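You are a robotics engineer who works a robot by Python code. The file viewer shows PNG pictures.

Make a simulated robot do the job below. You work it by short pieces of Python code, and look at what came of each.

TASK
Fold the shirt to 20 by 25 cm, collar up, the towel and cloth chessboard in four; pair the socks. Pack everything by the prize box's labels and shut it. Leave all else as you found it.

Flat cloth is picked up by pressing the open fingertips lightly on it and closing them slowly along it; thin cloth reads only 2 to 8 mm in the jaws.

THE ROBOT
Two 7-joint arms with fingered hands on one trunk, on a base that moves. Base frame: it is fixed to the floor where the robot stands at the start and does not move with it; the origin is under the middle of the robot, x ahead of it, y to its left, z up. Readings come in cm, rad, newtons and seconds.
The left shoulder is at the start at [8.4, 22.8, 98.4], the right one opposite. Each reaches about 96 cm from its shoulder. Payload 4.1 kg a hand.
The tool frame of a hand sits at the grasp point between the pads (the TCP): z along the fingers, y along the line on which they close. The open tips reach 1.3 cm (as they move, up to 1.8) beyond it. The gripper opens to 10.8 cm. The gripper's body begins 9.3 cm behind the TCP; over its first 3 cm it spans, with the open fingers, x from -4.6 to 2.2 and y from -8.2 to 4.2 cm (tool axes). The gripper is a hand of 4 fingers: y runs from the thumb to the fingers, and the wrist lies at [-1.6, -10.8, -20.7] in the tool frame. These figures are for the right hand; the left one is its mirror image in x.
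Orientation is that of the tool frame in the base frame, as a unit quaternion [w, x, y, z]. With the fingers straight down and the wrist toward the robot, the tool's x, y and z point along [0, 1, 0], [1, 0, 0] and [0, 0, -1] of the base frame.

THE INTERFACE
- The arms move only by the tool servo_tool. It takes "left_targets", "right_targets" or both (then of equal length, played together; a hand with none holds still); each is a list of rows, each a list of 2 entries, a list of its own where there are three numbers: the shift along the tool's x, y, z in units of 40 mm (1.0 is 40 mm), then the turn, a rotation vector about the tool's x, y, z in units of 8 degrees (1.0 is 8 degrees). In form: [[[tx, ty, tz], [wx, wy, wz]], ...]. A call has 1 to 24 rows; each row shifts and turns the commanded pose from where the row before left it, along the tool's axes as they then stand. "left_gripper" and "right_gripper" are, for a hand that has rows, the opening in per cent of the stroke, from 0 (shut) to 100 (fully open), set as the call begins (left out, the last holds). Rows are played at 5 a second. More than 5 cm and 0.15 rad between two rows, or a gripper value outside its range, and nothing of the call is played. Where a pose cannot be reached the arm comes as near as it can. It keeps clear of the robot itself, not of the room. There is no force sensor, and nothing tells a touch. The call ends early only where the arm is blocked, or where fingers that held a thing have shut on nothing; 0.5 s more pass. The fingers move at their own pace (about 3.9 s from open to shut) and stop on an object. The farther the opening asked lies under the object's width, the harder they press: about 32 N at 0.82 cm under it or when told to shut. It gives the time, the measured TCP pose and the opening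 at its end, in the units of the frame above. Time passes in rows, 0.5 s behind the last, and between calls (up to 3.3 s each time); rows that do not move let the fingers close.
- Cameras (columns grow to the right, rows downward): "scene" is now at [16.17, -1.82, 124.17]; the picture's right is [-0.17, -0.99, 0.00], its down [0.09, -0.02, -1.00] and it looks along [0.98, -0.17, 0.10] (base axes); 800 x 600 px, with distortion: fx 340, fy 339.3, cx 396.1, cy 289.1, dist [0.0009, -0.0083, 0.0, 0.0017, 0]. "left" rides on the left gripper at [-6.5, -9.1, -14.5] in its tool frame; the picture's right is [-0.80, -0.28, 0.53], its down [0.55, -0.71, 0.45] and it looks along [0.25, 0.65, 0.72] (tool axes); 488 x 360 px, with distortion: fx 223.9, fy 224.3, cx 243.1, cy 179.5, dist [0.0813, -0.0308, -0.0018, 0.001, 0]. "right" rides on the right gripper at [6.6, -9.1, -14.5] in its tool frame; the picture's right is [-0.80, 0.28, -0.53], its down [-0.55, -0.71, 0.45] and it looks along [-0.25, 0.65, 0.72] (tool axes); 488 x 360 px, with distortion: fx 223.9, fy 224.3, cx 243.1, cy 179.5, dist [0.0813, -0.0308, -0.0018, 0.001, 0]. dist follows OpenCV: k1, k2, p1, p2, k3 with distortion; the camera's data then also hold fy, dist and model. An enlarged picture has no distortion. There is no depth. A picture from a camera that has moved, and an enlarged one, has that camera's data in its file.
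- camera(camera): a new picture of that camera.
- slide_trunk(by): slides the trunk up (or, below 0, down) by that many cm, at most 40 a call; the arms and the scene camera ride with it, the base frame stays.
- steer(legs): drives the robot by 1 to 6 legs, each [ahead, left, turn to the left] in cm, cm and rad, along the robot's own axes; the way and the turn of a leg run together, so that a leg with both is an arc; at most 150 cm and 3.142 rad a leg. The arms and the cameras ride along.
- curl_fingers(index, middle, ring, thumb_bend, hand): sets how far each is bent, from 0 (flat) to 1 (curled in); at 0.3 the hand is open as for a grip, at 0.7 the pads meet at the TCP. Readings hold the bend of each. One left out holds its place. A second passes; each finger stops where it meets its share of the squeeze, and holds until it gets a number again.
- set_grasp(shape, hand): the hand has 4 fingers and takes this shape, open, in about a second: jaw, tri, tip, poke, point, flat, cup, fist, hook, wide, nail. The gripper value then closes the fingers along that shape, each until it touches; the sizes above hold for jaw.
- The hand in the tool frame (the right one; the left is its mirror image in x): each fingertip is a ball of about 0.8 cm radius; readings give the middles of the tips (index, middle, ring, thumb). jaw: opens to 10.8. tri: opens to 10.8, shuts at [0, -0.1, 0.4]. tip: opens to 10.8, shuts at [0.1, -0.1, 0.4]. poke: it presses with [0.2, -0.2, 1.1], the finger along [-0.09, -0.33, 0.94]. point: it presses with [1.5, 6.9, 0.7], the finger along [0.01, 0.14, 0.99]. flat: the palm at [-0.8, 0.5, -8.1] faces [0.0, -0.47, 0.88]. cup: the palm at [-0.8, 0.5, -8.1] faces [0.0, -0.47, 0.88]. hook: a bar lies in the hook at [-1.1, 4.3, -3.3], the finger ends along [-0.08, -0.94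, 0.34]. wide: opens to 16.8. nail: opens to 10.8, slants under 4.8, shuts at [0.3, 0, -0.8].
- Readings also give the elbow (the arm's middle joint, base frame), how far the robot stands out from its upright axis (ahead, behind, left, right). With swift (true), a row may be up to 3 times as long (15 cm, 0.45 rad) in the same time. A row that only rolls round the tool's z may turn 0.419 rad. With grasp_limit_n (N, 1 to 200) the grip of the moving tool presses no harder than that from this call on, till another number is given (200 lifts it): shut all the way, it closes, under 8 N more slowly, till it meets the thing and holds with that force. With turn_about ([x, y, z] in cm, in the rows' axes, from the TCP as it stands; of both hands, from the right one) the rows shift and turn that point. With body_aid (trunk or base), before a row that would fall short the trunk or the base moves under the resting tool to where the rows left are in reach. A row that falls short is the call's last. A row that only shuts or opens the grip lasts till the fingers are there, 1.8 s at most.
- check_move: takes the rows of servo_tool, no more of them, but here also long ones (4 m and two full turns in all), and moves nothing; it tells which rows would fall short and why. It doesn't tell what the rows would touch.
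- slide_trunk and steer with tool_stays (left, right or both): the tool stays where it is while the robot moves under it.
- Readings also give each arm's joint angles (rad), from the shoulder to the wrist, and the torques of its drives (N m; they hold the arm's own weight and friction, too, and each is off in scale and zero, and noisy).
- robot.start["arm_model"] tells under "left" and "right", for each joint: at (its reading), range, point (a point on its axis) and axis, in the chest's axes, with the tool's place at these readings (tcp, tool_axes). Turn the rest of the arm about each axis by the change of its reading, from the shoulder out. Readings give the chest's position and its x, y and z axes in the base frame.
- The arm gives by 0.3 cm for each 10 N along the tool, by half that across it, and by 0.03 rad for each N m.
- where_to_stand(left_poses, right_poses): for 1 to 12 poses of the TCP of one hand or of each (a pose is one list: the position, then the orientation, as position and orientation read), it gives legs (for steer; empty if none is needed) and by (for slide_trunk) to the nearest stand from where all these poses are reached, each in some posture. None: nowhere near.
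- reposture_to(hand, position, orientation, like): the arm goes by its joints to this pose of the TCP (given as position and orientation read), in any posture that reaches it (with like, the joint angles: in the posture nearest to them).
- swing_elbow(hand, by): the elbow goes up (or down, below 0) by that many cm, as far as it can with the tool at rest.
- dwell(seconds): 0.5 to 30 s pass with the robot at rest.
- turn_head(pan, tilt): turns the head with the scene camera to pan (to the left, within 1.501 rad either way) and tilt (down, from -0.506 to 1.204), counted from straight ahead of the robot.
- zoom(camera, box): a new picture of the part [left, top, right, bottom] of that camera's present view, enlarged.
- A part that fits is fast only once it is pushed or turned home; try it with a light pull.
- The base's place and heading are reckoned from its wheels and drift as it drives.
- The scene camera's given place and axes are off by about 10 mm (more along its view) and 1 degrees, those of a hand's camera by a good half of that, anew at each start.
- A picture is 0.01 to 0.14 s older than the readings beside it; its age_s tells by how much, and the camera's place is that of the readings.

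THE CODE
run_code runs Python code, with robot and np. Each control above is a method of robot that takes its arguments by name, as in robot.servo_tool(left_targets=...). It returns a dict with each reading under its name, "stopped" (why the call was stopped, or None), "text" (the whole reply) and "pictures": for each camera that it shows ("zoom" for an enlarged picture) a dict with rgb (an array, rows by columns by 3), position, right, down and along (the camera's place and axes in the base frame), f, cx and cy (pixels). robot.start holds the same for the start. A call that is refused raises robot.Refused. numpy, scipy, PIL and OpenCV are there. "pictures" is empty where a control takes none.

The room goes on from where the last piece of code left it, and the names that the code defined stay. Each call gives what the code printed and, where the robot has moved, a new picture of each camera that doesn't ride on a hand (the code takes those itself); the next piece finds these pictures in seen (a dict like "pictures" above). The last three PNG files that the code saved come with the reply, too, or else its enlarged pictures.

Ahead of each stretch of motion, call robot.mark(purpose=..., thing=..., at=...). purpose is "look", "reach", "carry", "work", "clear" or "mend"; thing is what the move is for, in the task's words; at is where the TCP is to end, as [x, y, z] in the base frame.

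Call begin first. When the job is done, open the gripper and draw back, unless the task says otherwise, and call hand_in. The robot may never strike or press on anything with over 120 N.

Request:
begin()

```text
The code runs in /workdir/runs/start0.
time_s: 0.0
left_position: [61.55, 26.82, 130.82]
left_orientation: [-0.001, 0.707, 0.708, -0.001]
left_width: 10.77
left_shape: jaw
left_bend: [0.3, 0.3, 0.3, 0.3]
left_fingertips: [[-0.87, 6.07, 0.36], [1.01, 6.2, 0.42], [2.75, 6.24, -0.06], [0.69, -6.11, 0.23]]
left_joint angles: [2.445, 1.042, -1.525, 1.089, 1.847, -1.716, 0.583]
left_joint torques: [17.65, -1.61, 2.39, -2.01, -1.12, 0.82, -0.02]
left_elbow: [27.7, 38.4, 127.7]
right_position: [58.7, -24.67, 126.69]
right_orientation: [-0.001, 0.707, 0.707, 0.0]
right_width: 10.79
right_shape: jaw
right_bend: [0.3, 0.3, 0.3, 0.3]
right_fingertips: [[0.88, 6.11, 0.45], [-0.94, 6.19, 0.48], [-2.7, 6.23, -0.05], [-0.7, -6.12, 0.29]]
right_joint angles: [2.244, 1.105, -1.196, 0.981, -1.539, 1.84, -2.742]
right_joint torques: [16.98, -2.22, 5.48, -1.77, 0.5, -1.15, 0.3]
right_elbow: [30.4, -41.7, 123.6]
trunk travel left (down, up): [-45.4, 48.6]
robot x, y, heading: [-0.1, -0.11, -0.007]
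stands out: [70.0, 29.0, 46.0, 49.0]
chest position: [0.36, -0.01, 94.71]
chest axes: [[1.0, 0.0, -0.0038], [0.0, 1.0, 0.0002], [0.0038, -0.0002, 1.0]]
head pan, tilt: [-0.168, -0.099]
at 0 s; pictures: scene
```

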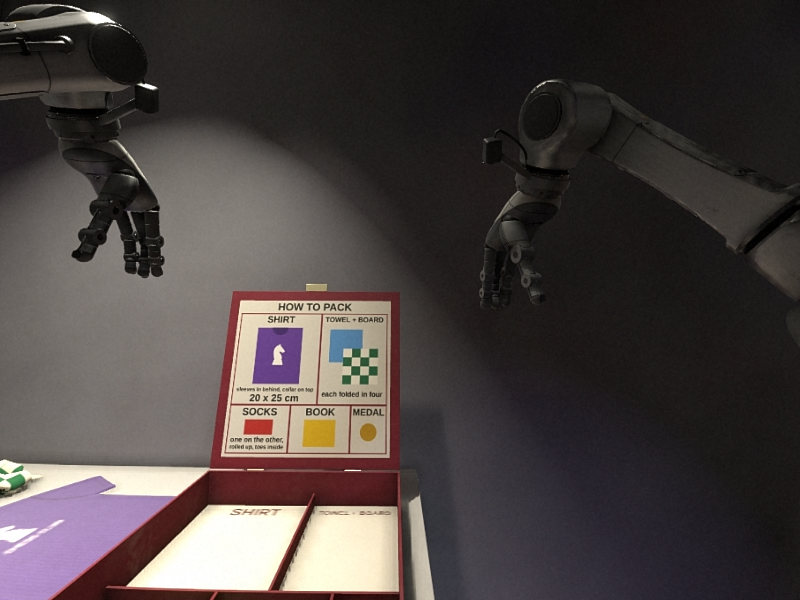

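```python
from PIL import Image
import cv2, json, time
print({k:v for k,v in robot.start.items() if k not in ('pictures','text')})
z=robot.zoom(camera='scene',box=[200,275,420,475])
Image.fromarray(z['pictures']['zoom']['rgb']).save('label.png')
robot.mark(purpose='look',thing='table with the things',at=[61.5,26.8,130.8])
r=robot.turn_head(pan=0.2,tilt=0.75)
print(r['text'])
```

```text
{'stopped': None, 'time_s': 0.0, 'left_position': [61.55, 26.82, 130.82], 'left_orientation': [-0.001, 0.707, 0.708, -0.001], 'left_width': 10.77, 'left_shape': 'jaw', 'left_bend': [0.3, 0.3, 0.3, 0.3], 'left_fingertips': [[-0.87, 6.07, 0.36], [1.01, 6.2, 0.42], [2.75, 6.24, -0.06], [0.69, -6.11, 0.23]], 'left_joint angles': [2.445, 1.042, -1.525, 1.089, 1.847, -1.716, 0.583], 'left_joint torques': [17.65, -1.61, 2.39, -2.01, -1.12, 0.82, -0.02], 'left_elbow': [27.7, 38.4, 127.7], 'right_position': [58.7, -24.67, 126.69], 'right_orientation': [-0.001, 0.707, 0.707, 0.0], 'right_width': 10.79, 'right_shape': 'jaw', 'right_bend': [0.3, 0.3, 0.3, 0.3], 'right_fingertips': [[0.88, 6.11, 0.45], [-0.94, 6.19, 0.48], [-2.7, 6.23, -0.05], [-0.7, -6.12, 0.29]], 'right_joint angles': [2.244, 1.105, -1.196, 0.981, -1.539, 1.84, -2.742], 'right_joint torques': [16.98, -2.22, 5.48, -1.77, 0.5, -1.15, 0.3], 'right_elbow': [30.4, -41.7, 123.6], 'trunk travel left (down, up)': [-45.4, 48.6], 'robot x, y, heading': [-0.1, -0.11, -0.007], 'stands out': [70.0, 29.0, 46.0, 49.0], 'chest position': [0.36, -0.01, 94.71], 'chest axes': [[1.0, 0.0, -0.0038], [0.0, 1.0, 0.0002], [0.0038, -0.0002, 1.0]], 'head pan, tilt': [-0.168, -0.099], 'arm_model': {'left': {'at': [2.44556, 1.04231, -1.52524, 1.08856, 1.84603, -1.71636, 0.58364], 'range': [[-1.15192, 2.96706], [-0.40143, 2.56563], [-2.56563, 2.56563], [0.03491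, 2.51327], [-2.86234, 2.86234], [-2.00713, 2.00713], [-3.00197, 3.00197]], 'point': [[6.64, 16.58, 0.05], [8.02, 22.8, 3.73], [13.42, 28.3, 12.25], [27.26, 38.41, 33.1], [34.01, 35.26, 41.23], [49.64, 28.48, 57.23], [52.97, 28.48, 52.85]], 'axis': [[0.0011, -0.9554, -0.2954], [-0.7697, -0.1894, 0.6097], [-0.4697, -0.4787, -0.7417], [0.7886, 0.1501, -0.5963], [-0.5694, 0.5443, -0.616], [-0.4377, -0.8351, -0.3333], [-0.6059, 0.0, 0.7955]], 'slides': [False, False, False, False, False, False, False], 'tcp': [60.57, 26.86, 36.59], 'tool_axes': [[-0.0009, 1.0, -0.0006], [1.0, 0.0009, 0.0051], [0.0051, -0.0006, -1.0]]}, 'right': {'at': [2.24414, 1.10427, -1.19607, 0.9807, -1.5399, 1.83975, -2.74174], 'range': [[-1.15192, 2.96706], [-0.40143, 2.56563], [-2.56563, 2.56563], [0.03491, 2.51327], [-2.86234, 2.86234], [-2.00713, 2.00713], [-3.00197, 3.00197]], 'point': [[6.64, -16.55, 0.06], [8.33, -22.87, 3.44], [14.53, -29.3, 10.65], [29.92, -41.72, 29.02], [36.58, -40.69, 37.75], [46.79, -26.29, 53.08], [50.12, -26.28, 48.7]], 'axis': [[-0.0011, -0.9553, 0.2957], [0.6265, -0.2311, -0.7444], [0.5398, -0.5603, 0.6283], [-0.7888, -0.076, 0.61], [0.5446, 0.3736, 0.7509], [-0.3092, 0.9217, -0.2343], [0.6068, 0.0015, -0.7948]], 'slides': [False, False, False, False, False, False, False], 'tcp': [57.74, -24.63, 32.45], 'tool_axes': [[0.0002, 1.0, 0.002], [1.0, -0.0002, 0.0063], [0.0063, 0.002, -1.0]]}}}
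time_s: 1.6
left_position: [61.51, 26.84, 130.85]
left_orientation: [-0.001, 0.707, 0.708, -0.001]
left_width: 10.77
left_shape: jaw
left_bend: [0.3, 0.3, 0.3, 0.3]
left_fingertips: [[-0.87, 6.07, 0.36], [1.01, 6.2, 0.42], [2.75, 6.24, -0.06], [0.69, -6.11, 0.23]]
left_joint angles: [2.447, 1.042, -1.525, 1.087, 1.847, -1.717, 0.583]
left_joint torques: [17.25, -2.07, 2.48, -1.58, -1.08, 0.87, -0.07]
left_elbow: [27.7, 38.4, 127.7]
right_position: [58.74, -24.67, 126.71]
right_orientation: [-0.001, 0.707, 0.707, 0.0]
right_width: 10.79
right_shape: jaw
right_bend: [0.3, 0.3, 0.3, 0.3]
right_fingertips: [[0.88, 6.11, 0.45], [-0.94, 6.19, 0.48], [-2.7, 6.23, -0.05], [-0.7, -6.12, 0.29]]
right_joint angles: [2.244, 1.103, -1.197, 0.977, -1.539, 1.84, -2.744]
right_joint torques: [16.75, -1.78, 5.42, -2.08, 0.38, -1.1, 0.23]
right_elbow: [30.4, -41.7, 123.6]
trunk travel left (down, up): [-45.4, 48.6]
robot x, y, heading: [-0.1, -0.11, -0.007]
stands out: [70.0, 29.0, 46.0, 49.0]
chest position: [0.36, -0.01, 94.71]
chest axes: [[1.0, 0.0, -0.0038], [0.0, 1.0, 0.0001], [0.0038, -0.0001, 1.0]]
head pan, tilt: [0.201, 0.752]
at 2 s; pictures: scene, label.png
```

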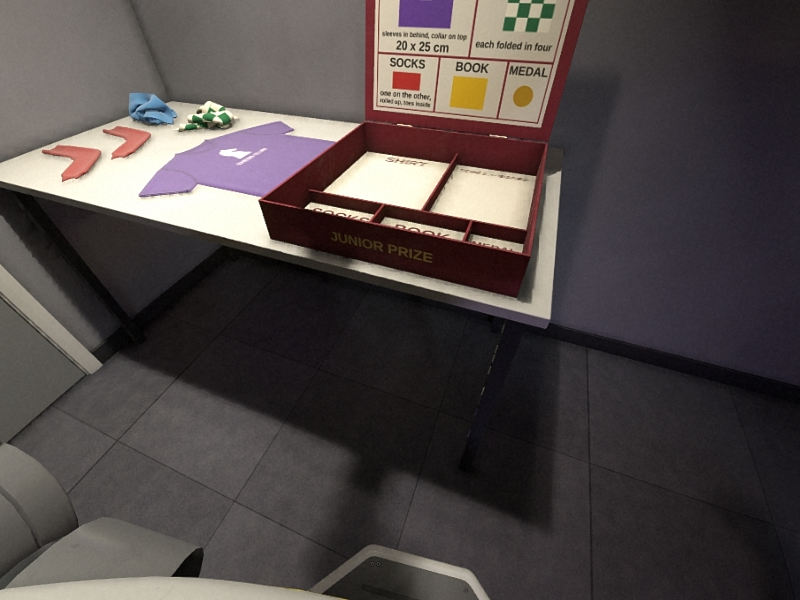

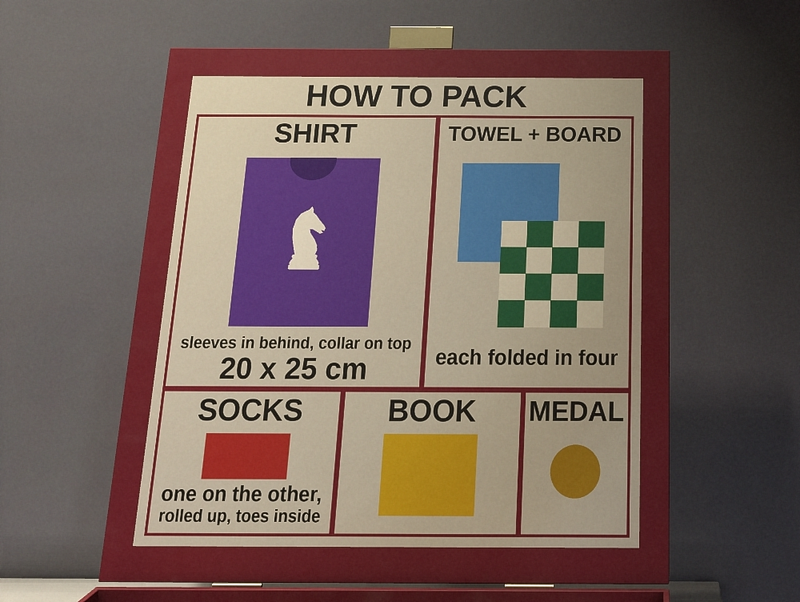

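```python
def save(p,name):
    Image.fromarray(p['rgb']).save(name)
def info(p):
    return {k:v for k,v in p.items() if k!='rgb'}
print(info(seen['scene']))
l=robot.camera(camera='left');save(l['pictures']['left'],'l.png');print(info(l['pictures']['left']))
r=robot.camera(camera='right');save(r['pictures']['right'],'r.png');print(info(r['pictures']['right']))
z=robot.zoom(camera='scene',box=[0,60,320,300]);save(z['pictures']['zoom'],'z.png');print(info(z['pictures']['zoom']))
```

```text
{'position': array([ 15.  ,   1.93, 114.88]), 'right': array([ 1.994e-01, -9.799e-01, -9.000e-04]), 'down': array([-0.6719, -0.136 , -0.728 ]), 'along': array([ 0.7133,  0.1457, -0.6855]), 'f': 340.0, 'cx': 396.1, 'cy': 289.1, 'fy': 339.3, 'dist': array([ 0.0009, -0.0083,  0.    ,  0.0017,  0.    ]), 'model': 'radial', 'age_s': 0.023}
{'position': array([ 52.41,  20.2 , 145.33]), 'right': array([-0.2841, -0.7988, -0.5304]), 'down': array([-0.7078,  0.5479, -0.4459]), 'along': array([ 0.6469,  0.2486, -0.721 ]), 'f': 223.9, 'cx': 243.1, 'cy': 179.5, 'fy': 224.3, 'dist': array([ 0.0813, -0.0308, -0.0018,  0.001 ,  0.    ]), 'model': 'radial', 'age_s': 0.044}
{'position': array([ 49.66, -18.17, 141.17]), 'right': array([ 0.284 , -0.7988,  0.5304]), 'down': array([-0.7068, -0.5482, -0.4471]), 'along': array([ 0.6479, -0.2479, -0.7203]), 'f': 223.9, 'cx': 243.1, 'cy': 179.5, 'fy': 224.3, 'dist': array([ 0.0813, -0.0308, -0.0018,  0.001 ,  0.    ]), 'model': 'radial', 'age_s': 0.046}
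{'position': array([ 15.  ,   1.93, 114.88]), 'right': array([ 1.994e-01, -9.799e-01, -9.000e-04]), 'down': array([-0.6719, -0.136 , -0.728 ]), 'along': array([ 0.7133,  0.1457, -0.6855]), 'f': 812.1, 'cx': 981.9, 'cy': 571.2, 'age_s': 0.023}
at 2 s; pictures: l.png, r.png, z.png
```

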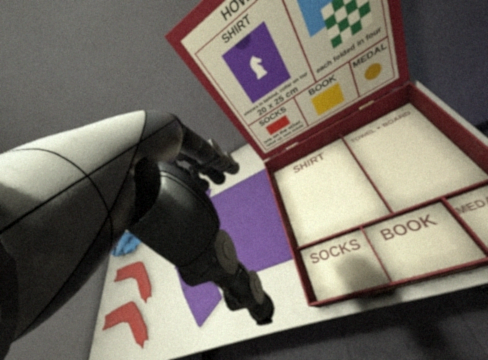

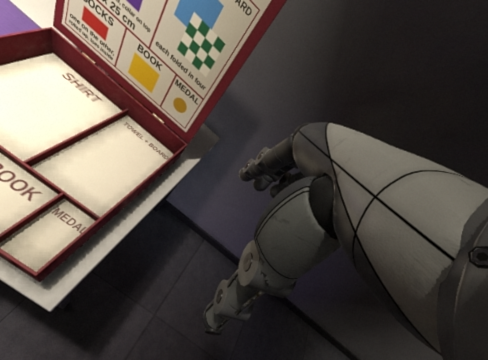

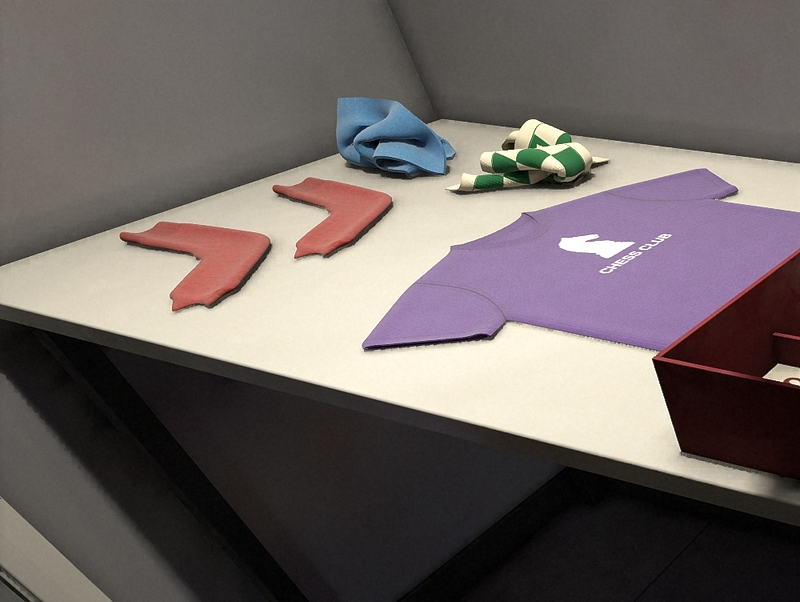

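```python
S0=seen['scene']
robot.mark(purpose='look',thing='book and medal, the room',at=[61.5,26.8,130.8])
r=robot.turn_head(pan=1.1,tilt=0.45)
p=robot.camera(camera='scene')['pictures']['scene'];S1=p;print(info(p))
```

```text
{'position': array([ 10.43,   9.82, 118.03]), 'right': array([ 0.8917, -0.4526, -0.0034]), 'down': array([-0.2011, -0.3894, -0.8989]), 'along': array([ 0.4055,  0.8022, -0.4382]), 'f': 340.0, 'cx': 396.1, 'cy': 289.1, 'fy': 339.3, 'dist': array([ 0.0009, -0.0083,  0.    ,  0.0017,  0.    ]), 'model': 'radial', 'age_s': 0.019}
at 3 s; pictures: scene
```

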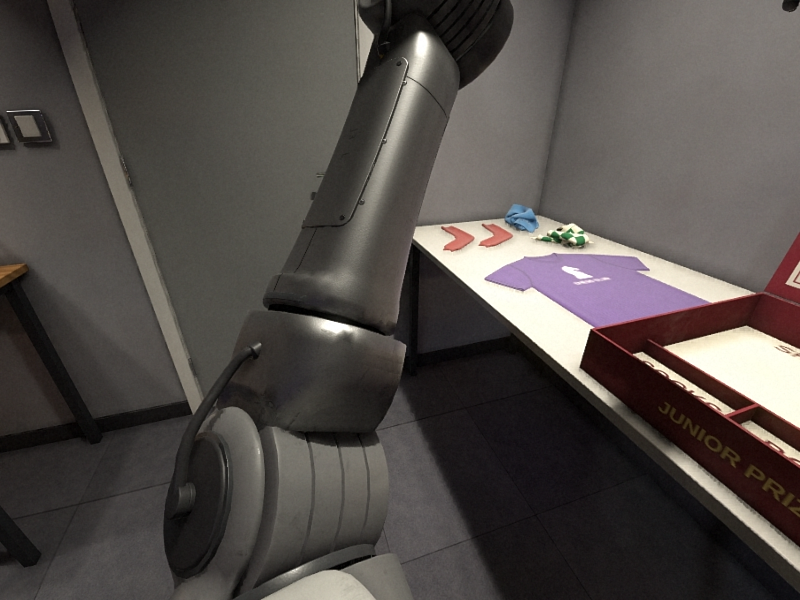

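```python
r=robot.turn_head(pan=1.5,tilt=0.35)
p=robot.camera(camera='scene')['pictures']['scene'];S2=p;print(info(p))
```

```text
{'position': array([  6.22,  11.19, 119.16]), 'right': array([ 0.9975, -0.0699, -0.0037]), 'down': array([-0.0276, -0.3434, -0.9388]), 'along': array([ 0.0643,  0.9366, -0.3445]), 'f': 340.0, 'cx': 396.1, 'cy': 289.1, 'fy': 339.3, 'dist': array([ 0.0009, -0.0083,  0.    ,  0.0017,  0.    ]), 'model': 'radial', 'age_s': 0.02}
at 4 s; pictures: scene
```

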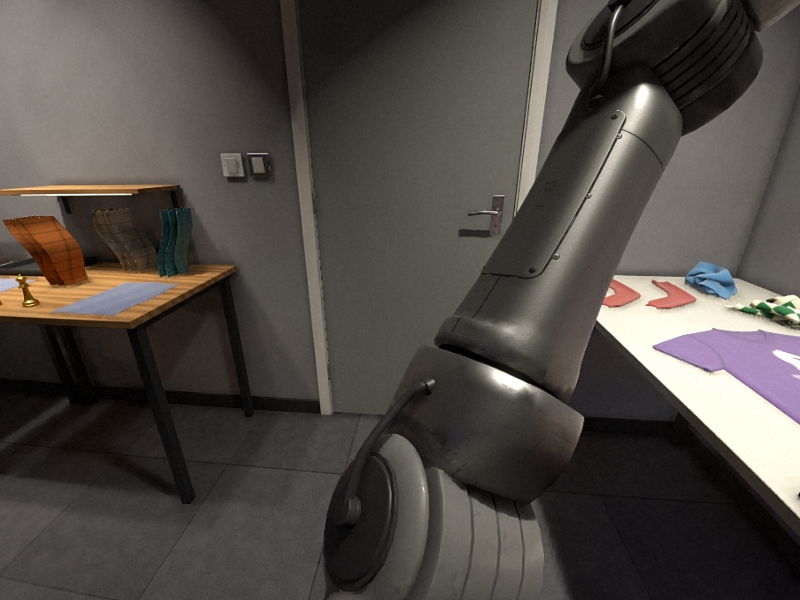

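```python
z=robot.zoom(camera='scene',box=[0,170,240,350]);save(z['pictures']['zoom'],'z.png')
r=robot.turn_head(pan=-1.3,tilt=0.35)
p=robot.camera(camera='scene')['pictures']['scene'];S3=p;print(info(p))
```

```text
{'position': array([  8.47, -10.91, 119.13]), 'right': array([-0.9637, -0.2671,  0.0036]), 'down': array([-0.0955,  0.332 , -0.9384]), 'along': array([ 0.2495, -0.9047, -0.3454]), 'f': 340.0, 'cx': 396.1, 'cy': 289.1, 'fy': 339.3, 'dist': array([ 0.0009, -0.0083,  0.    ,  0.0017,  0.    ]), 'model': 'radial', 'age_s': 0.051}
at 7 s; pictures: scene, z.png
```

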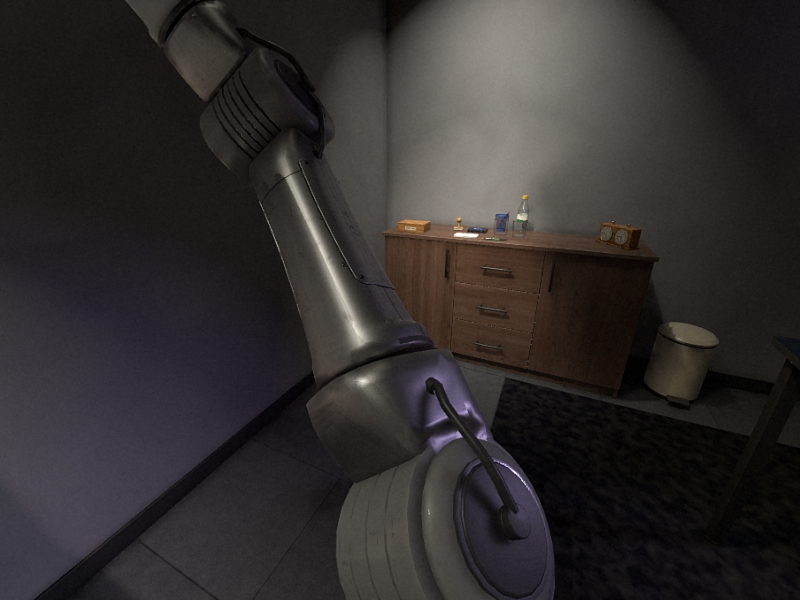

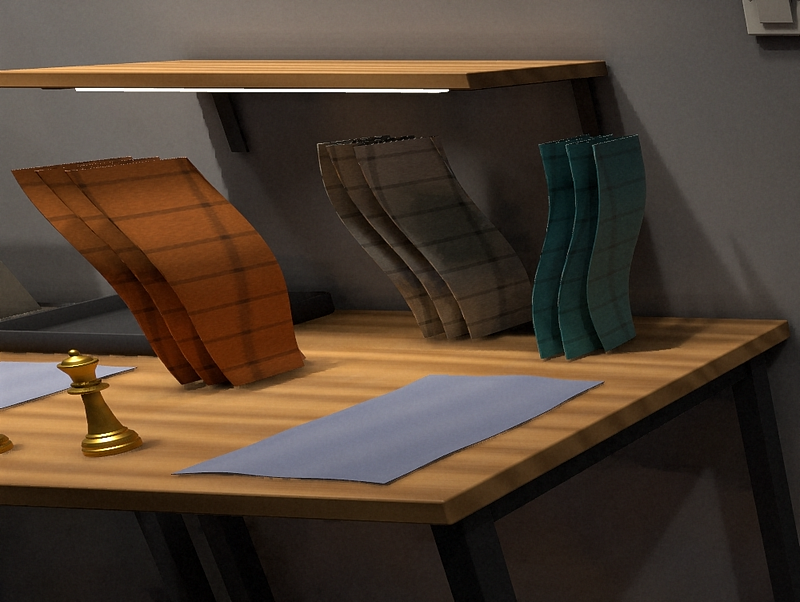

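```python
z=robot.zoom(camera='scene',box=[380,175,540,275]);save(z['pictures']['zoom'],'z.png')
z=robot.zoom(camera='scene',box=[520,175,680,275]);save(z['pictures']['zoom'],'z2.png')
```

```text
at 7 s; pictures: z.png, z2.png
```

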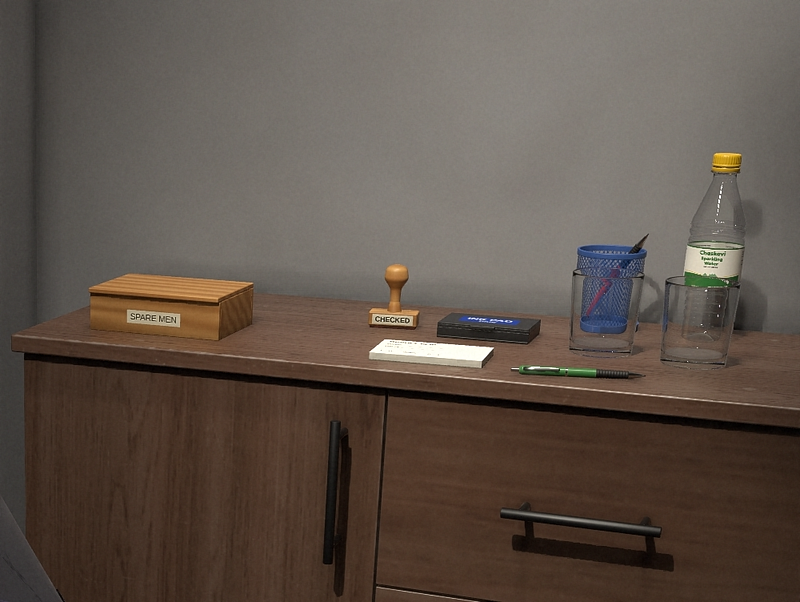

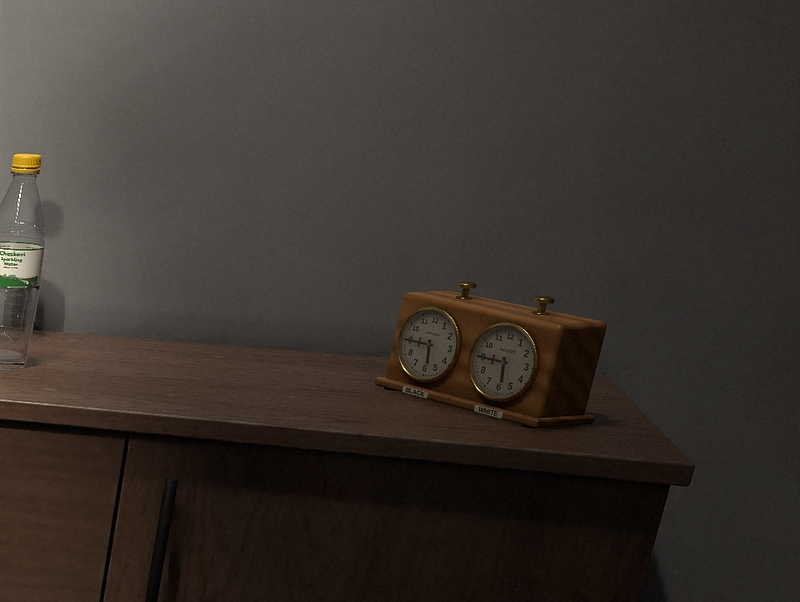

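```python
r=robot.turn_head(pan=-1.5,tilt=0.3)
p=robot.camera(camera='scene')['pictures']['scene'];S4=p;print(info(p))
z=robot.zoom(camera='scene',box=[600,230,800,380]);save(z['pictures']['zoom'],'z.png')
```

```text
{'position': array([  6.29, -11.36, 119.69]), 'right': array([-0.9973, -0.0733,  0.0037]), 'down': array([-0.0254,  0.297 , -0.9545]), 'along': array([ 0.0688, -0.9521, -0.2981]), 'f': 340.0, 'cx': 396.1, 'cy': 289.1, 'fy': 339.3, 'dist': array([ 0.0009, -0.0083,  0.    ,  0.0017,  0.    ]), 'model': 'radial', 'age_s': 0.045}
at 8 s; pictures: scene, z.png
```

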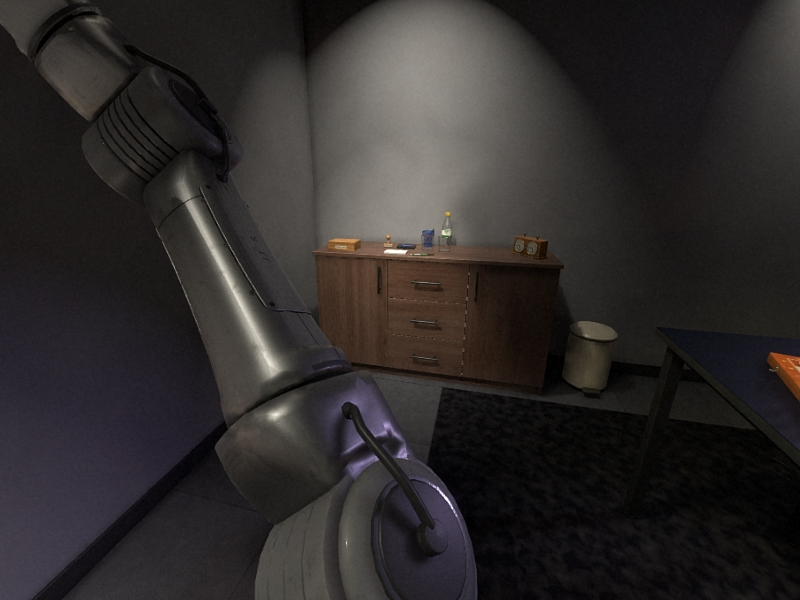

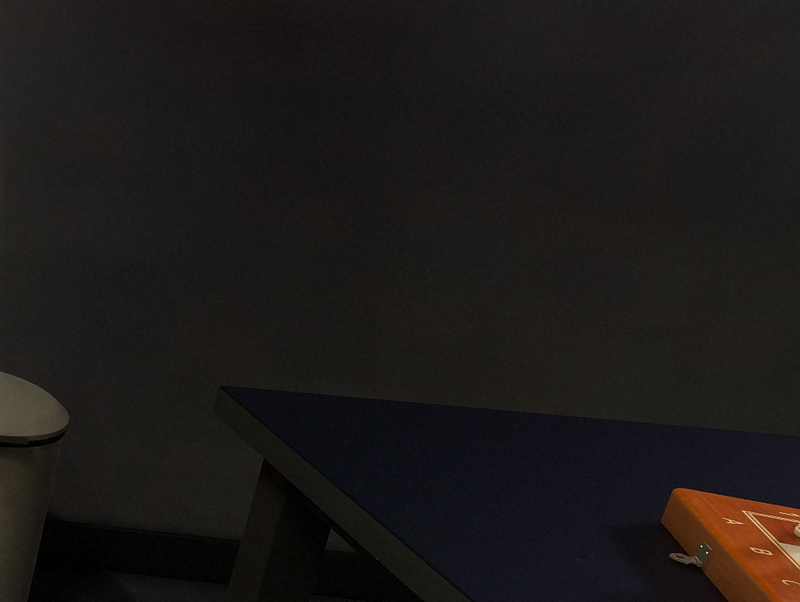

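```python
import os
helpers = r'''
import numpy as np, cv2
from PIL import Image, ImageDraw
from scipy.spatial.transform import Rotation as Rot
def save(p,name):
    Image.fromarray(p['rgb'] if isinstance(p,dict) else p).save(name)
def info(p):
    return {k:v for k,v in p.items() if k!='rgb'}
def KD(p):
    K=np.array([[p['f'],0,p['cx']],[0,p.get('fy',p['f']),p['cy']],[0,0,1.]])
    D=np.array(p.get('dist',np.zeros(5)),float)
    return K,D
def Rc(p):
    return np.array([p['right'],p['down'],p['along']],float).T
def ray(p,uv):
    K,D=KD(p)
    uv=np.array(uv,float).reshape(-1,1,2)
    n=cv2.undistortPoints(uv,K,D).reshape(-1,2)
    d=np.c_[n,np.ones(len(n))]@Rc(p).T
    return d/np.linalg.norm(d,axis=1,keepdims=True)
def onz(p,uv,z):
    d=ray(p,uv);o=np.array(p['position'],float)
    P=o+d*((z-o[2])/d[:,2])[:,None]
    return P[0] if np.ndim(uv)==1 else P
def proj(p,P):
    K,D=KD(p);P=np.array(P,float);one=P.ndim==1;P=P.reshape(-1,3)
    c=(P-np.array(p['position']))@Rc(p)
    uv,_=cv2.projectPoints(c,np.zeros(3),np.zeros(3),K,D)
    uv=uv.reshape(-1,2)
    return uv[0] if one else uv
def tri(*obs):
    A=np.zeros((3,3));b=np.zeros(3)
    for p,uv in obs:
        d=ray(p,uv)[0];M=np.eye(3)-np.outer(d,d);A+=M;b+=M@np.array(p['position'])
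    X=np.linalg.solve(A,b)
    res=[np.linalg.norm(np.cross(X-np.array(p['position']),ray(p,uv)[0])) for p,uv in obs]
    return X.round(2),np.round(res,2)
'''
open('helpers.py','w').write(helpers);exec(helpers)
Sstart=robot.start['pictures']['scene']
L0=l['pictures']['left']
R0=robot.camera(camera='right')['pictures']['right']
def up(p,box,k,name):
    im=Image.fromarray(p['rgb']).crop(box);im=im.resize((im.width*k,im.height*k),Image.BICUBIC);im.save(name)
print('box front-left top',tri((S0,(260,201)),(L0,(311,305)),(S1,(591,329))))
print('box back-left top',tri((S0,(365,122)),(L0,(265,162)),(S1,(763,292)),(Sstart,(209,469))))
print('box front-right top',tri((S0,(530,257)),(R0,(39,276))))
print('table front right',tri((S0,(550,320)),(R0,(50,309))))
print('sleeve tip',tri((S0,(139,196)),(L0,(199,326)),(S1,(485,279)),(S2,(653,347))))
print('sleeve far tip',tri((S0,(280,121)),(S1,(636,257)),(Sstart,(100,476))))
```

```text
box front-left top (array([61.83, 36.84, 86.29]), array([1.43, 0.24, 1.58]))
box back-left top (array([106.88,  29.84,  86.79]), array([1.4 , 0.94, 1.64, 2.53]))
box front-right top (array([54.15, -8.87, 86.44]), array([0.42, 0.42]))
table front right (array([ 50.75, -13.19,  78.54]), array([0.21, 0.21]))
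sleeve tip (array([71.55, 75.6 , 78.39]), array([2.34, 0.6 , 0.56, 1.48]))
sleeve far tip (array([172.05,  89.91,  63.26]), array([0.34, 0.22, 0.2 ]))
at 8 s; pictures: none, as the robot has not moved
```

```python
np.set_printoptions(precision=2,suppress=True)
for nm,uv in dict(tFR=(550,320),tBR=(563,149),tF1=(0,181),tBL=(172,101),sl1=(139,196),sl2=(280,121),sock1=(75,155),sock2=(130,138),towel=(150,118),board=(210,122),boxFLb=(272,239),boxFRb=(517,296)).items():
    print(nm,onz(S0,uv,77.5))
for nm,uv in dict(tFL=(415,228),tBL=(540,214),hemfar=(711,302),sl1=(485,279),sl2=(636,257)).items():
    print('S1',nm,onz(S1,uv,77.5))
for nm,uv in dict(wall_l=(322,413),wall_l2=(680,432),leg1=(188,502),leg2=(249,416)).items():
    print('S2',nm,onz(S2,uv,0))
for nm,uv in dict(wall=(40,598),wall2=(222,432),side=(545,393),leg=(628,513),rug=(440,389)).items():
    print('S4',nm,onz(S4,uv,0))
for nm,uv in dict(wall=(550,335),wall2=(800,400),legFR=(467,470),legFL=(137,340)).items():
    print('S0',nm,onz(S0,uv,0))
```

```text
tFR [ 51.89 -13.44  77.5 ]
tBR [120.51 -25.04  77.5 ]
tF1 [ 73.02 115.61  77.5 ]
tBL [143.14 118.96  77.5 ]
sl1 [72.69 73.72 77.5 ]
sl2 [127.95  65.31  77.5 ]
sock1 [ 90.16 110.1   77.5 ]
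sock2 [104.48 104.32  77.5 ]
towel [122.8  112.28  77.5 ]
board [122.6   88.43  77.5 ]
boxFLb [62.88 35.86 77.5 ]
boxFRb [56.11 -9.   77.5 ]
S1 tFL [ 82.42 133.98  77.5 ]
S1 tBL [149.48 127.1   77.5 ]
S1 hemfar [114.76  41.17  77.5 ]
S1 sl1 [73.76 78.19 77.5 ]
S1 sl2 [130.38  69.12  77.5 ]
S2 wall_l [-22.18 154.56   0.  ]
S2 wall_l2 [148.17 128.6    0.  ]
S2 leg1 [-66.28 108.4    0.  ]
S2 leg2 [-58.8  154.96   0.  ]
S4 wall [118.91 -70.03   0.  ]
S4 wall2 [ 103.48 -145.64    0.  ]
S4 side [ -69.94 -193.05    0.  ]
S4 leg [ -74.88 -115.27    0.  ]
S4 rug [  -7.62 -192.21    0.  ]
S0 wall [119.38 -44.25   0.  ]
S0 wall2 [ 105.4  -131.53    0.  ]
S0 legFR [ 57.43 -12.04   0.  ]
S0 legFL [ 81.37 128.7    0.  ]
at 8 s; pictures: none, as the robot has not moved
```

```python
h2=r'''
def leg_to(st,x,y,th):
    x0,y0,t0=st['robot x, y, heading']
    d=np.array([x-x0,y-y0]);c,s=np.cos(t0),np.sin(t0)
    d=np.array([c*d[0]+s*d[1],-s*d[0]+c*d[1]])
    t=th-t0
    if abs(t)<1e-4: return [float(d[0]),float(d[1]),float(t)]
    M=np.array([[np.sin(t),-(1-np.cos(t))],[1-np.cos(t),np.sin(t)]])/t
    a=np.linalg.solve(M,d)
    return [float(a[0]),float(a[1]),float(t)]
def brief(r):
    print('t',r['time_s'],'stopped',r['stopped'],'base',r['robot x, y, heading'],'chest z',r['chest position'][2],'out',r['stands out'])
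    for h in ('left','right'):
        print(' ',h,r[h+'_position'],r[h+'_orientation'],'w',r[h+'_width'],'elbow',r[h+'_elbow'],'q',r[h+'_joint angles'])
'''
open('helpers.py','a').write(h2);exec(h2)
st=r
robot.mark(purpose='look',thing='book and medal',at=[-20,100,131])
st=robot.steer(legs=[leg_to(st,-5,35,1.4)]);brief(st)
st=robot.turn_head(pan=1.5,tilt=0.35)
S5=robot.camera(camera='scene')['pictures']['scene'];print(info(S5))
```

```text
t 12.5 stopped None base [-5.55, 34.57, 1.424] chest z 94.71 out [70.0, 29.0, 46.0, 49.0]
  left [-23.08, 99.33, 130.87] [0.0, 0.071, 0.997, -0.002] w 10.77 elbow [-39.4, 67.6, 127.7] q [2.445, 1.042, -1.525, 1.087, 1.847, -1.717, 0.583]
  right [27.48, 89.13, 126.69] [-0.002, 0.072, 0.997, -0.001] w 10.79 elbow [40.2, 58.71, 123.6] q [2.244, 1.105, -1.196, 0.979, -1.539, 1.841, -2.742]
{'position': array([-15.63,  42.43, 119.15]), 'right': array([ 0.22,  0.98, -0.  ]), 'down': array([ 0.34, -0.08, -0.94]), 'along': array([-0.92,  0.2 , -0.34]), 'f': 340.0, 'cx': 396.1, 'cy': 289.1, 'fy': 339.3, 'dist': array([ 0.  , -0.01,  0.  ,  0.  ,  0.  ]), 'model': 'radial', 'age_s': 0.023}
at 16 s; pictures: scene
```

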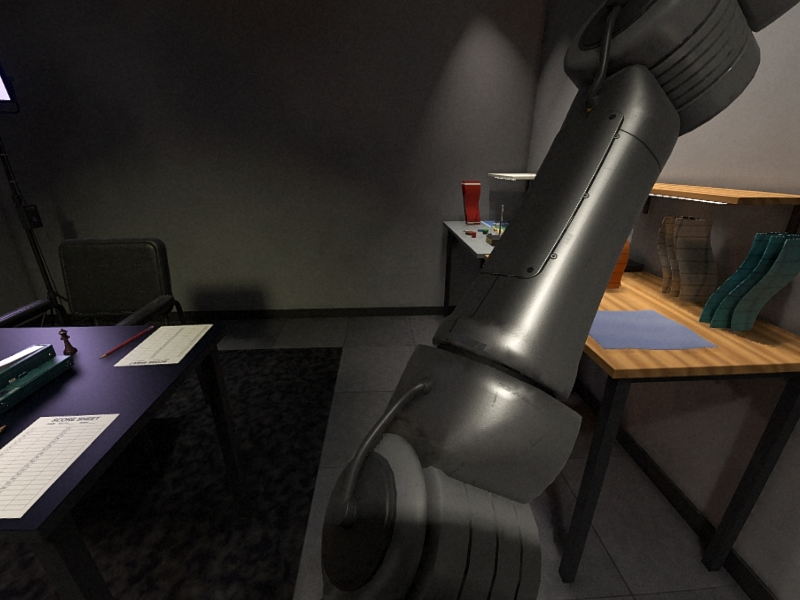

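```python
z=robot.zoom(camera='scene',box=[420,165,560,270]);save(z['pictures']['zoom'],'z.png')
z=robot.zoom(camera='scene',box=[0,300,260,495]);save(z['pictures']['zoom'],'z2.png')
L1=robot.camera(camera='left')['pictures']['left'];save(L1,'l.png')
```

```text
at 16 s; pictures: z.png, z2.png, l.png
```

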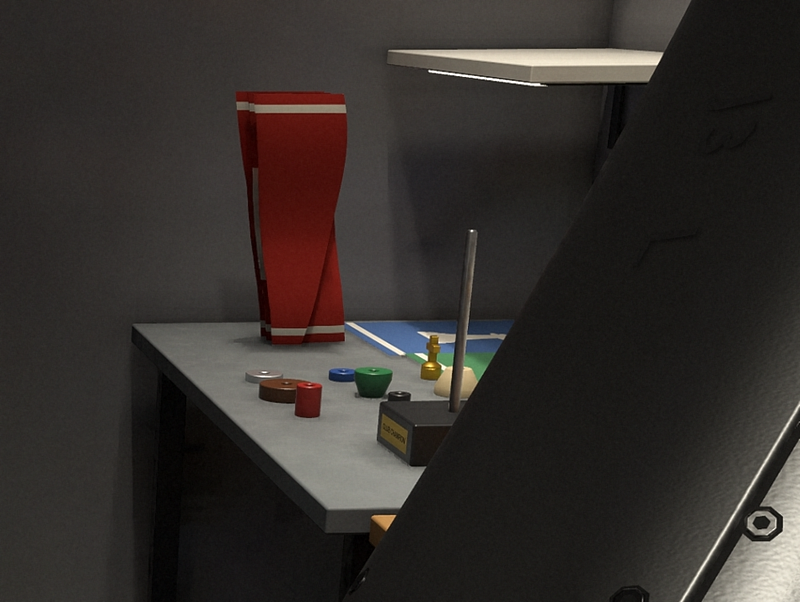

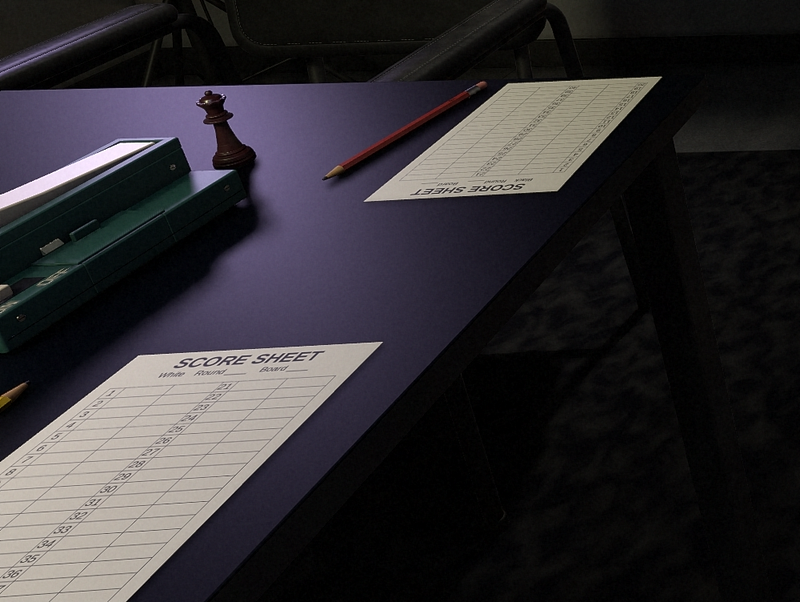

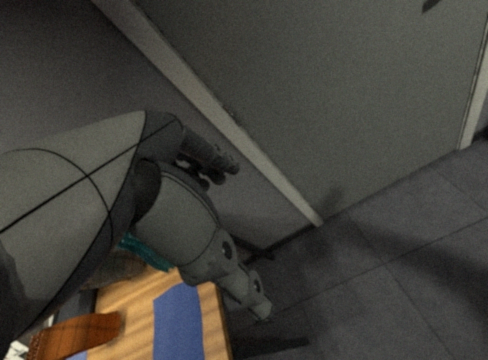

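```python
h3=r'''
from scipy.spatial.transform import Slerp
def q2R(q): return Rot.from_quat([q[1],q[2],q[3],q[0]])
def R2q(R):
    x,y,z,w=R.as_quat();return [float(w),float(x),float(y),float(z)]
def pose(st,h): return np.array(st[h+'_position'],float),q2R(st[h+'_orientation'])
RDOWN=Rot.from_matrix(np.array([[0,1,0],[1,0,0],[0,0,-1.]]).T)
def Rz(a): return Rot.from_rotvec([0,0,a])
def down(yaw,pitch=0.,roll=0.):
    """fingers down; tool y (thumb->fingers) along yaw; pitch>0 tips the fingers toward +tool y; roll>0 tips them toward the left of it"""
    return Rz(yaw)*Rot.from_rotvec([0,-pitch,0])*Rot.from_rotvec([roll,0,0])*RDOWN
def seg(a,b,n):
    sl=Slerp([0,1],Rot.concatenate([a[1],b[1]]))
    return [(a[0]+(b[0]-a[0])*k/n,sl(k/n)) for k in range(1,n+1)]
def nsteps(a,b,dl=4.,dr=0.14):
    return max(1,int(np.ceil(np.linalg.norm(b[0]-a[0])/dl-1e-6)),int(np.ceil((a[1].inv()*b[1]).magnitude()/dr-1e-6)))
def to_rows(p0,path):
    rows=[];p,R=p0
    for q,Q in path:
        t=R.inv().apply(q-p)/4.;w=(R.inv()*Q).as_rotvec()/np.radians(8)
        rows.append([[float(x) for x in t],[float(x) for x in w]]);p,R=q,Q
    return rows
def base_pt(st,p):
    x0,y0,t0=st['robot x, y, heading'];return np.array([x0,y0,0])+Rz(t0).apply(np.array(p,float))
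'''
open('helpers.py','a').write(h3);exec(h3)
th=st['robot x, y, heading'][2]
tl=(base_pt(st,[48,27,103]),down(th));tr=(base_pt(st,[48,-27,103]),down(th))
a,b=pose(st,'left'),pose(st,'right')
n=max(nsteps(a,tl),nsteps(b,tr))
rl,rr=to_rows(a,seg(a,tl,n)),to_rows(b,seg(b,tr,n))
c=robot.check_move(left_targets=rl,right_targets=rr);print(c)
```

```text
{'stopped': None, 'text': 'every row is in reach\nleft fingertips at the last pose, as now bent (base frame): [[-23.4, 91.8, 102.7], [-25.3, 92.2, 102.7], [-27.0, 92.5, 103.1], [-26.8, 80.0, 102.9]]\nright fingertips at the last pose, as now bent (base frame): [[28.2, 84.1, 102.7], [30.1, 83.9, 102.7], [31.9, 83.6, 103.1], [28.0, 71.8, 102.9]]', 'every row is in reach': '', 'left fingertips at the last pose, as now bent (base frame)': [[-23.4, 91.8, 102.7], [-25.3, 92.2, 102.7], [-27.0, 92.5, 103.1], [-26.8, 80.0, 102.9]], 'right fingertips at the last pose, as now bent (base frame)': [[28.2, 84.1, 102.7], [30.1, 83.9, 102.7], [31.9, 83.6, 103.1], [28.0, 71.8, 102.9]], 'pictures': {}}
at 16 s; pictures: scene
```

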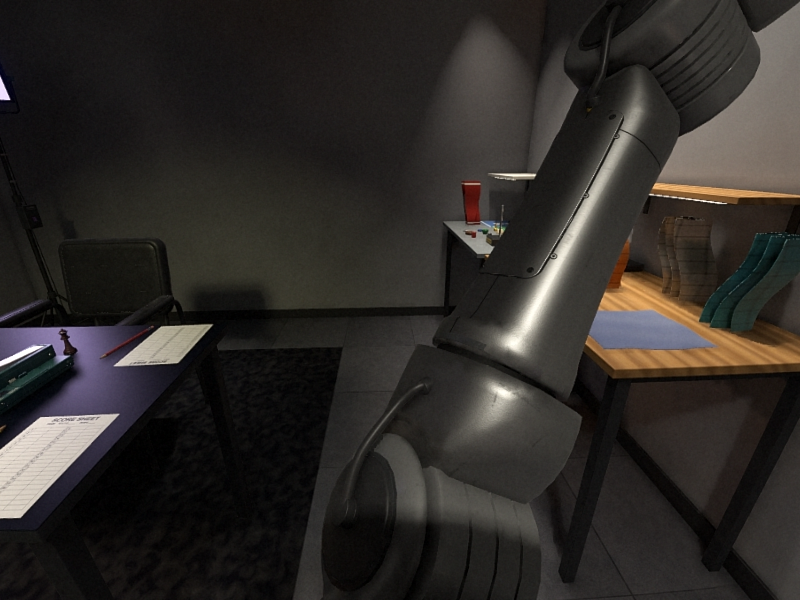

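```python
robot.mark(purpose='look',thing='book and medal',at=st['left_position'])
st=robot.slide_trunk(by=35,tool_stays='both');brief(st)
S6=robot.camera(camera='scene')['pictures']['scene'];print(info(S6))
```

```text
t 21.4 stopped None base [-5.54, 34.56, 1.422] chest z 129.42 out [70.0, 29.0, 60.0, 61.0]
  left [-23.13, 99.39, 130.76] [0.0, 0.071, 0.997, -0.002] w 10.77 elbow [-53.7, 67.7, 150.3] q [2.053, 1.442, -1.709, 2.149, 1.464, -1.155, 1.182]
  right [27.4, 89.16, 126.64] [-0.001, 0.072, 0.997, -0.001] w 10.79 elbow [51.8, 55.4, 144.7] q [1.693, 1.407, -1.265, 1.895, -1.679, 1.306, -2.22]
{'position': array([-15.63,  42.55, 153.86]), 'right': array([ 0.22,  0.98, -0.  ]), 'down': array([ 0.34, -0.08, -0.94]), 'along': array([-0.92,  0.2 , -0.34]), 'f': 340.0, 'cx': 396.1, 'cy': 289.1, 'fy': 339.3, 'dist': array([ 0.  , -0.01,  0.  ,  0.  ,  0.  ]), 'model': 'radial', 'age_s': 0.047}
at 21 s; pictures: scene
```

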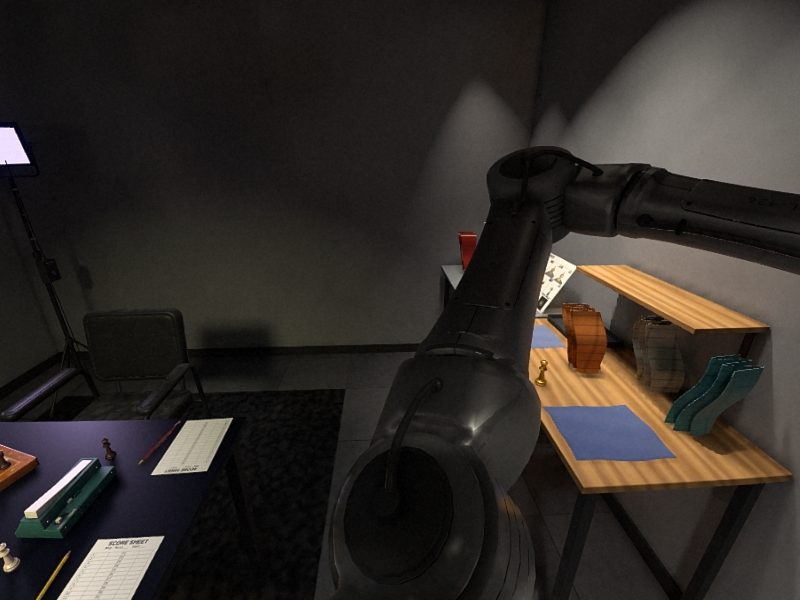

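```python
th=st['robot x, y, heading'][2]
tl=(base_pt(st,[46,25,102]),down(th));tr=(base_pt(st,[46,-25,102]),down(th))
a,b=pose(st,'left'),pose(st,'right')
n=max(nsteps(a,tl),nsteps(b,tr))
rl,rr=to_rows(a,seg(a,tl,n)),to_rows(b,seg(b,tr,n))
print(robot.check_move(left_targets=rl,right_targets=rr)['text'])
robot.mark(purpose='look',thing='book and medal',at=list(tl[0]))
st=robot.servo_tool(left_targets=rl,right_targets=rr);brief(st);print(tl[0],tr[0])
S7=robot.camera(camera='scene')['pictures']['scene']
z=robot.zoom(camera='scene',box=[420,220,660,400]);save(z['pictures']['zoom'],'z.png')
```

```text
left hand would fall short: row 6, 7, 8, 9 (row 6: joint 3, 4 at its end (1 is at the shoulder); short by 1.2 cm and 0.017 rad; another posture of the arm reaches the last pose; with body_aid the robot looks for a place from which the rows are in reach)
left fingertips at the last pose, as now bent (base frame): [[-21.7, 89.6, 101.7], [-23.6, 89.9, 101.7], [-25.4, 90.2, 102.1], [-25.1, 77.7, 101.9]]
right fingertips at the last pose, as now bent (base frame): [[26.0, 82.4, 101.7], [27.9, 82.2, 101.7], [29.7, 81.9, 102.1], [25.8, 70.1, 101.9]]
t 24.1 stopped None base [-5.55, 34.56, 1.422] chest z 129.73 out [60.0, 29.0, 60.0, 64.0]
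  left [-23.26, 89.78, 112.61] [-0.001, 0.078, 0.997, -0.007] w 10.77 elbow [-52.5, 67.5, 152.5] q [2.239, 1.379, -2.559, 2.519, 0.658, -0.815, 1.878]
  right [26.5, 80.5, 110.28] [-0.001, 0.072, 0.997, -0.001] w 10.79 elbow [54.21, 53.1, 140.0] q [1.436, 1.47, -1.354, 2.302, -2.051, 1.169, -1.833]
[-23.44  83.76 102.  ] [ 26.    76.35 102.  ]
at 24 s; pictures: scene, z.png
```

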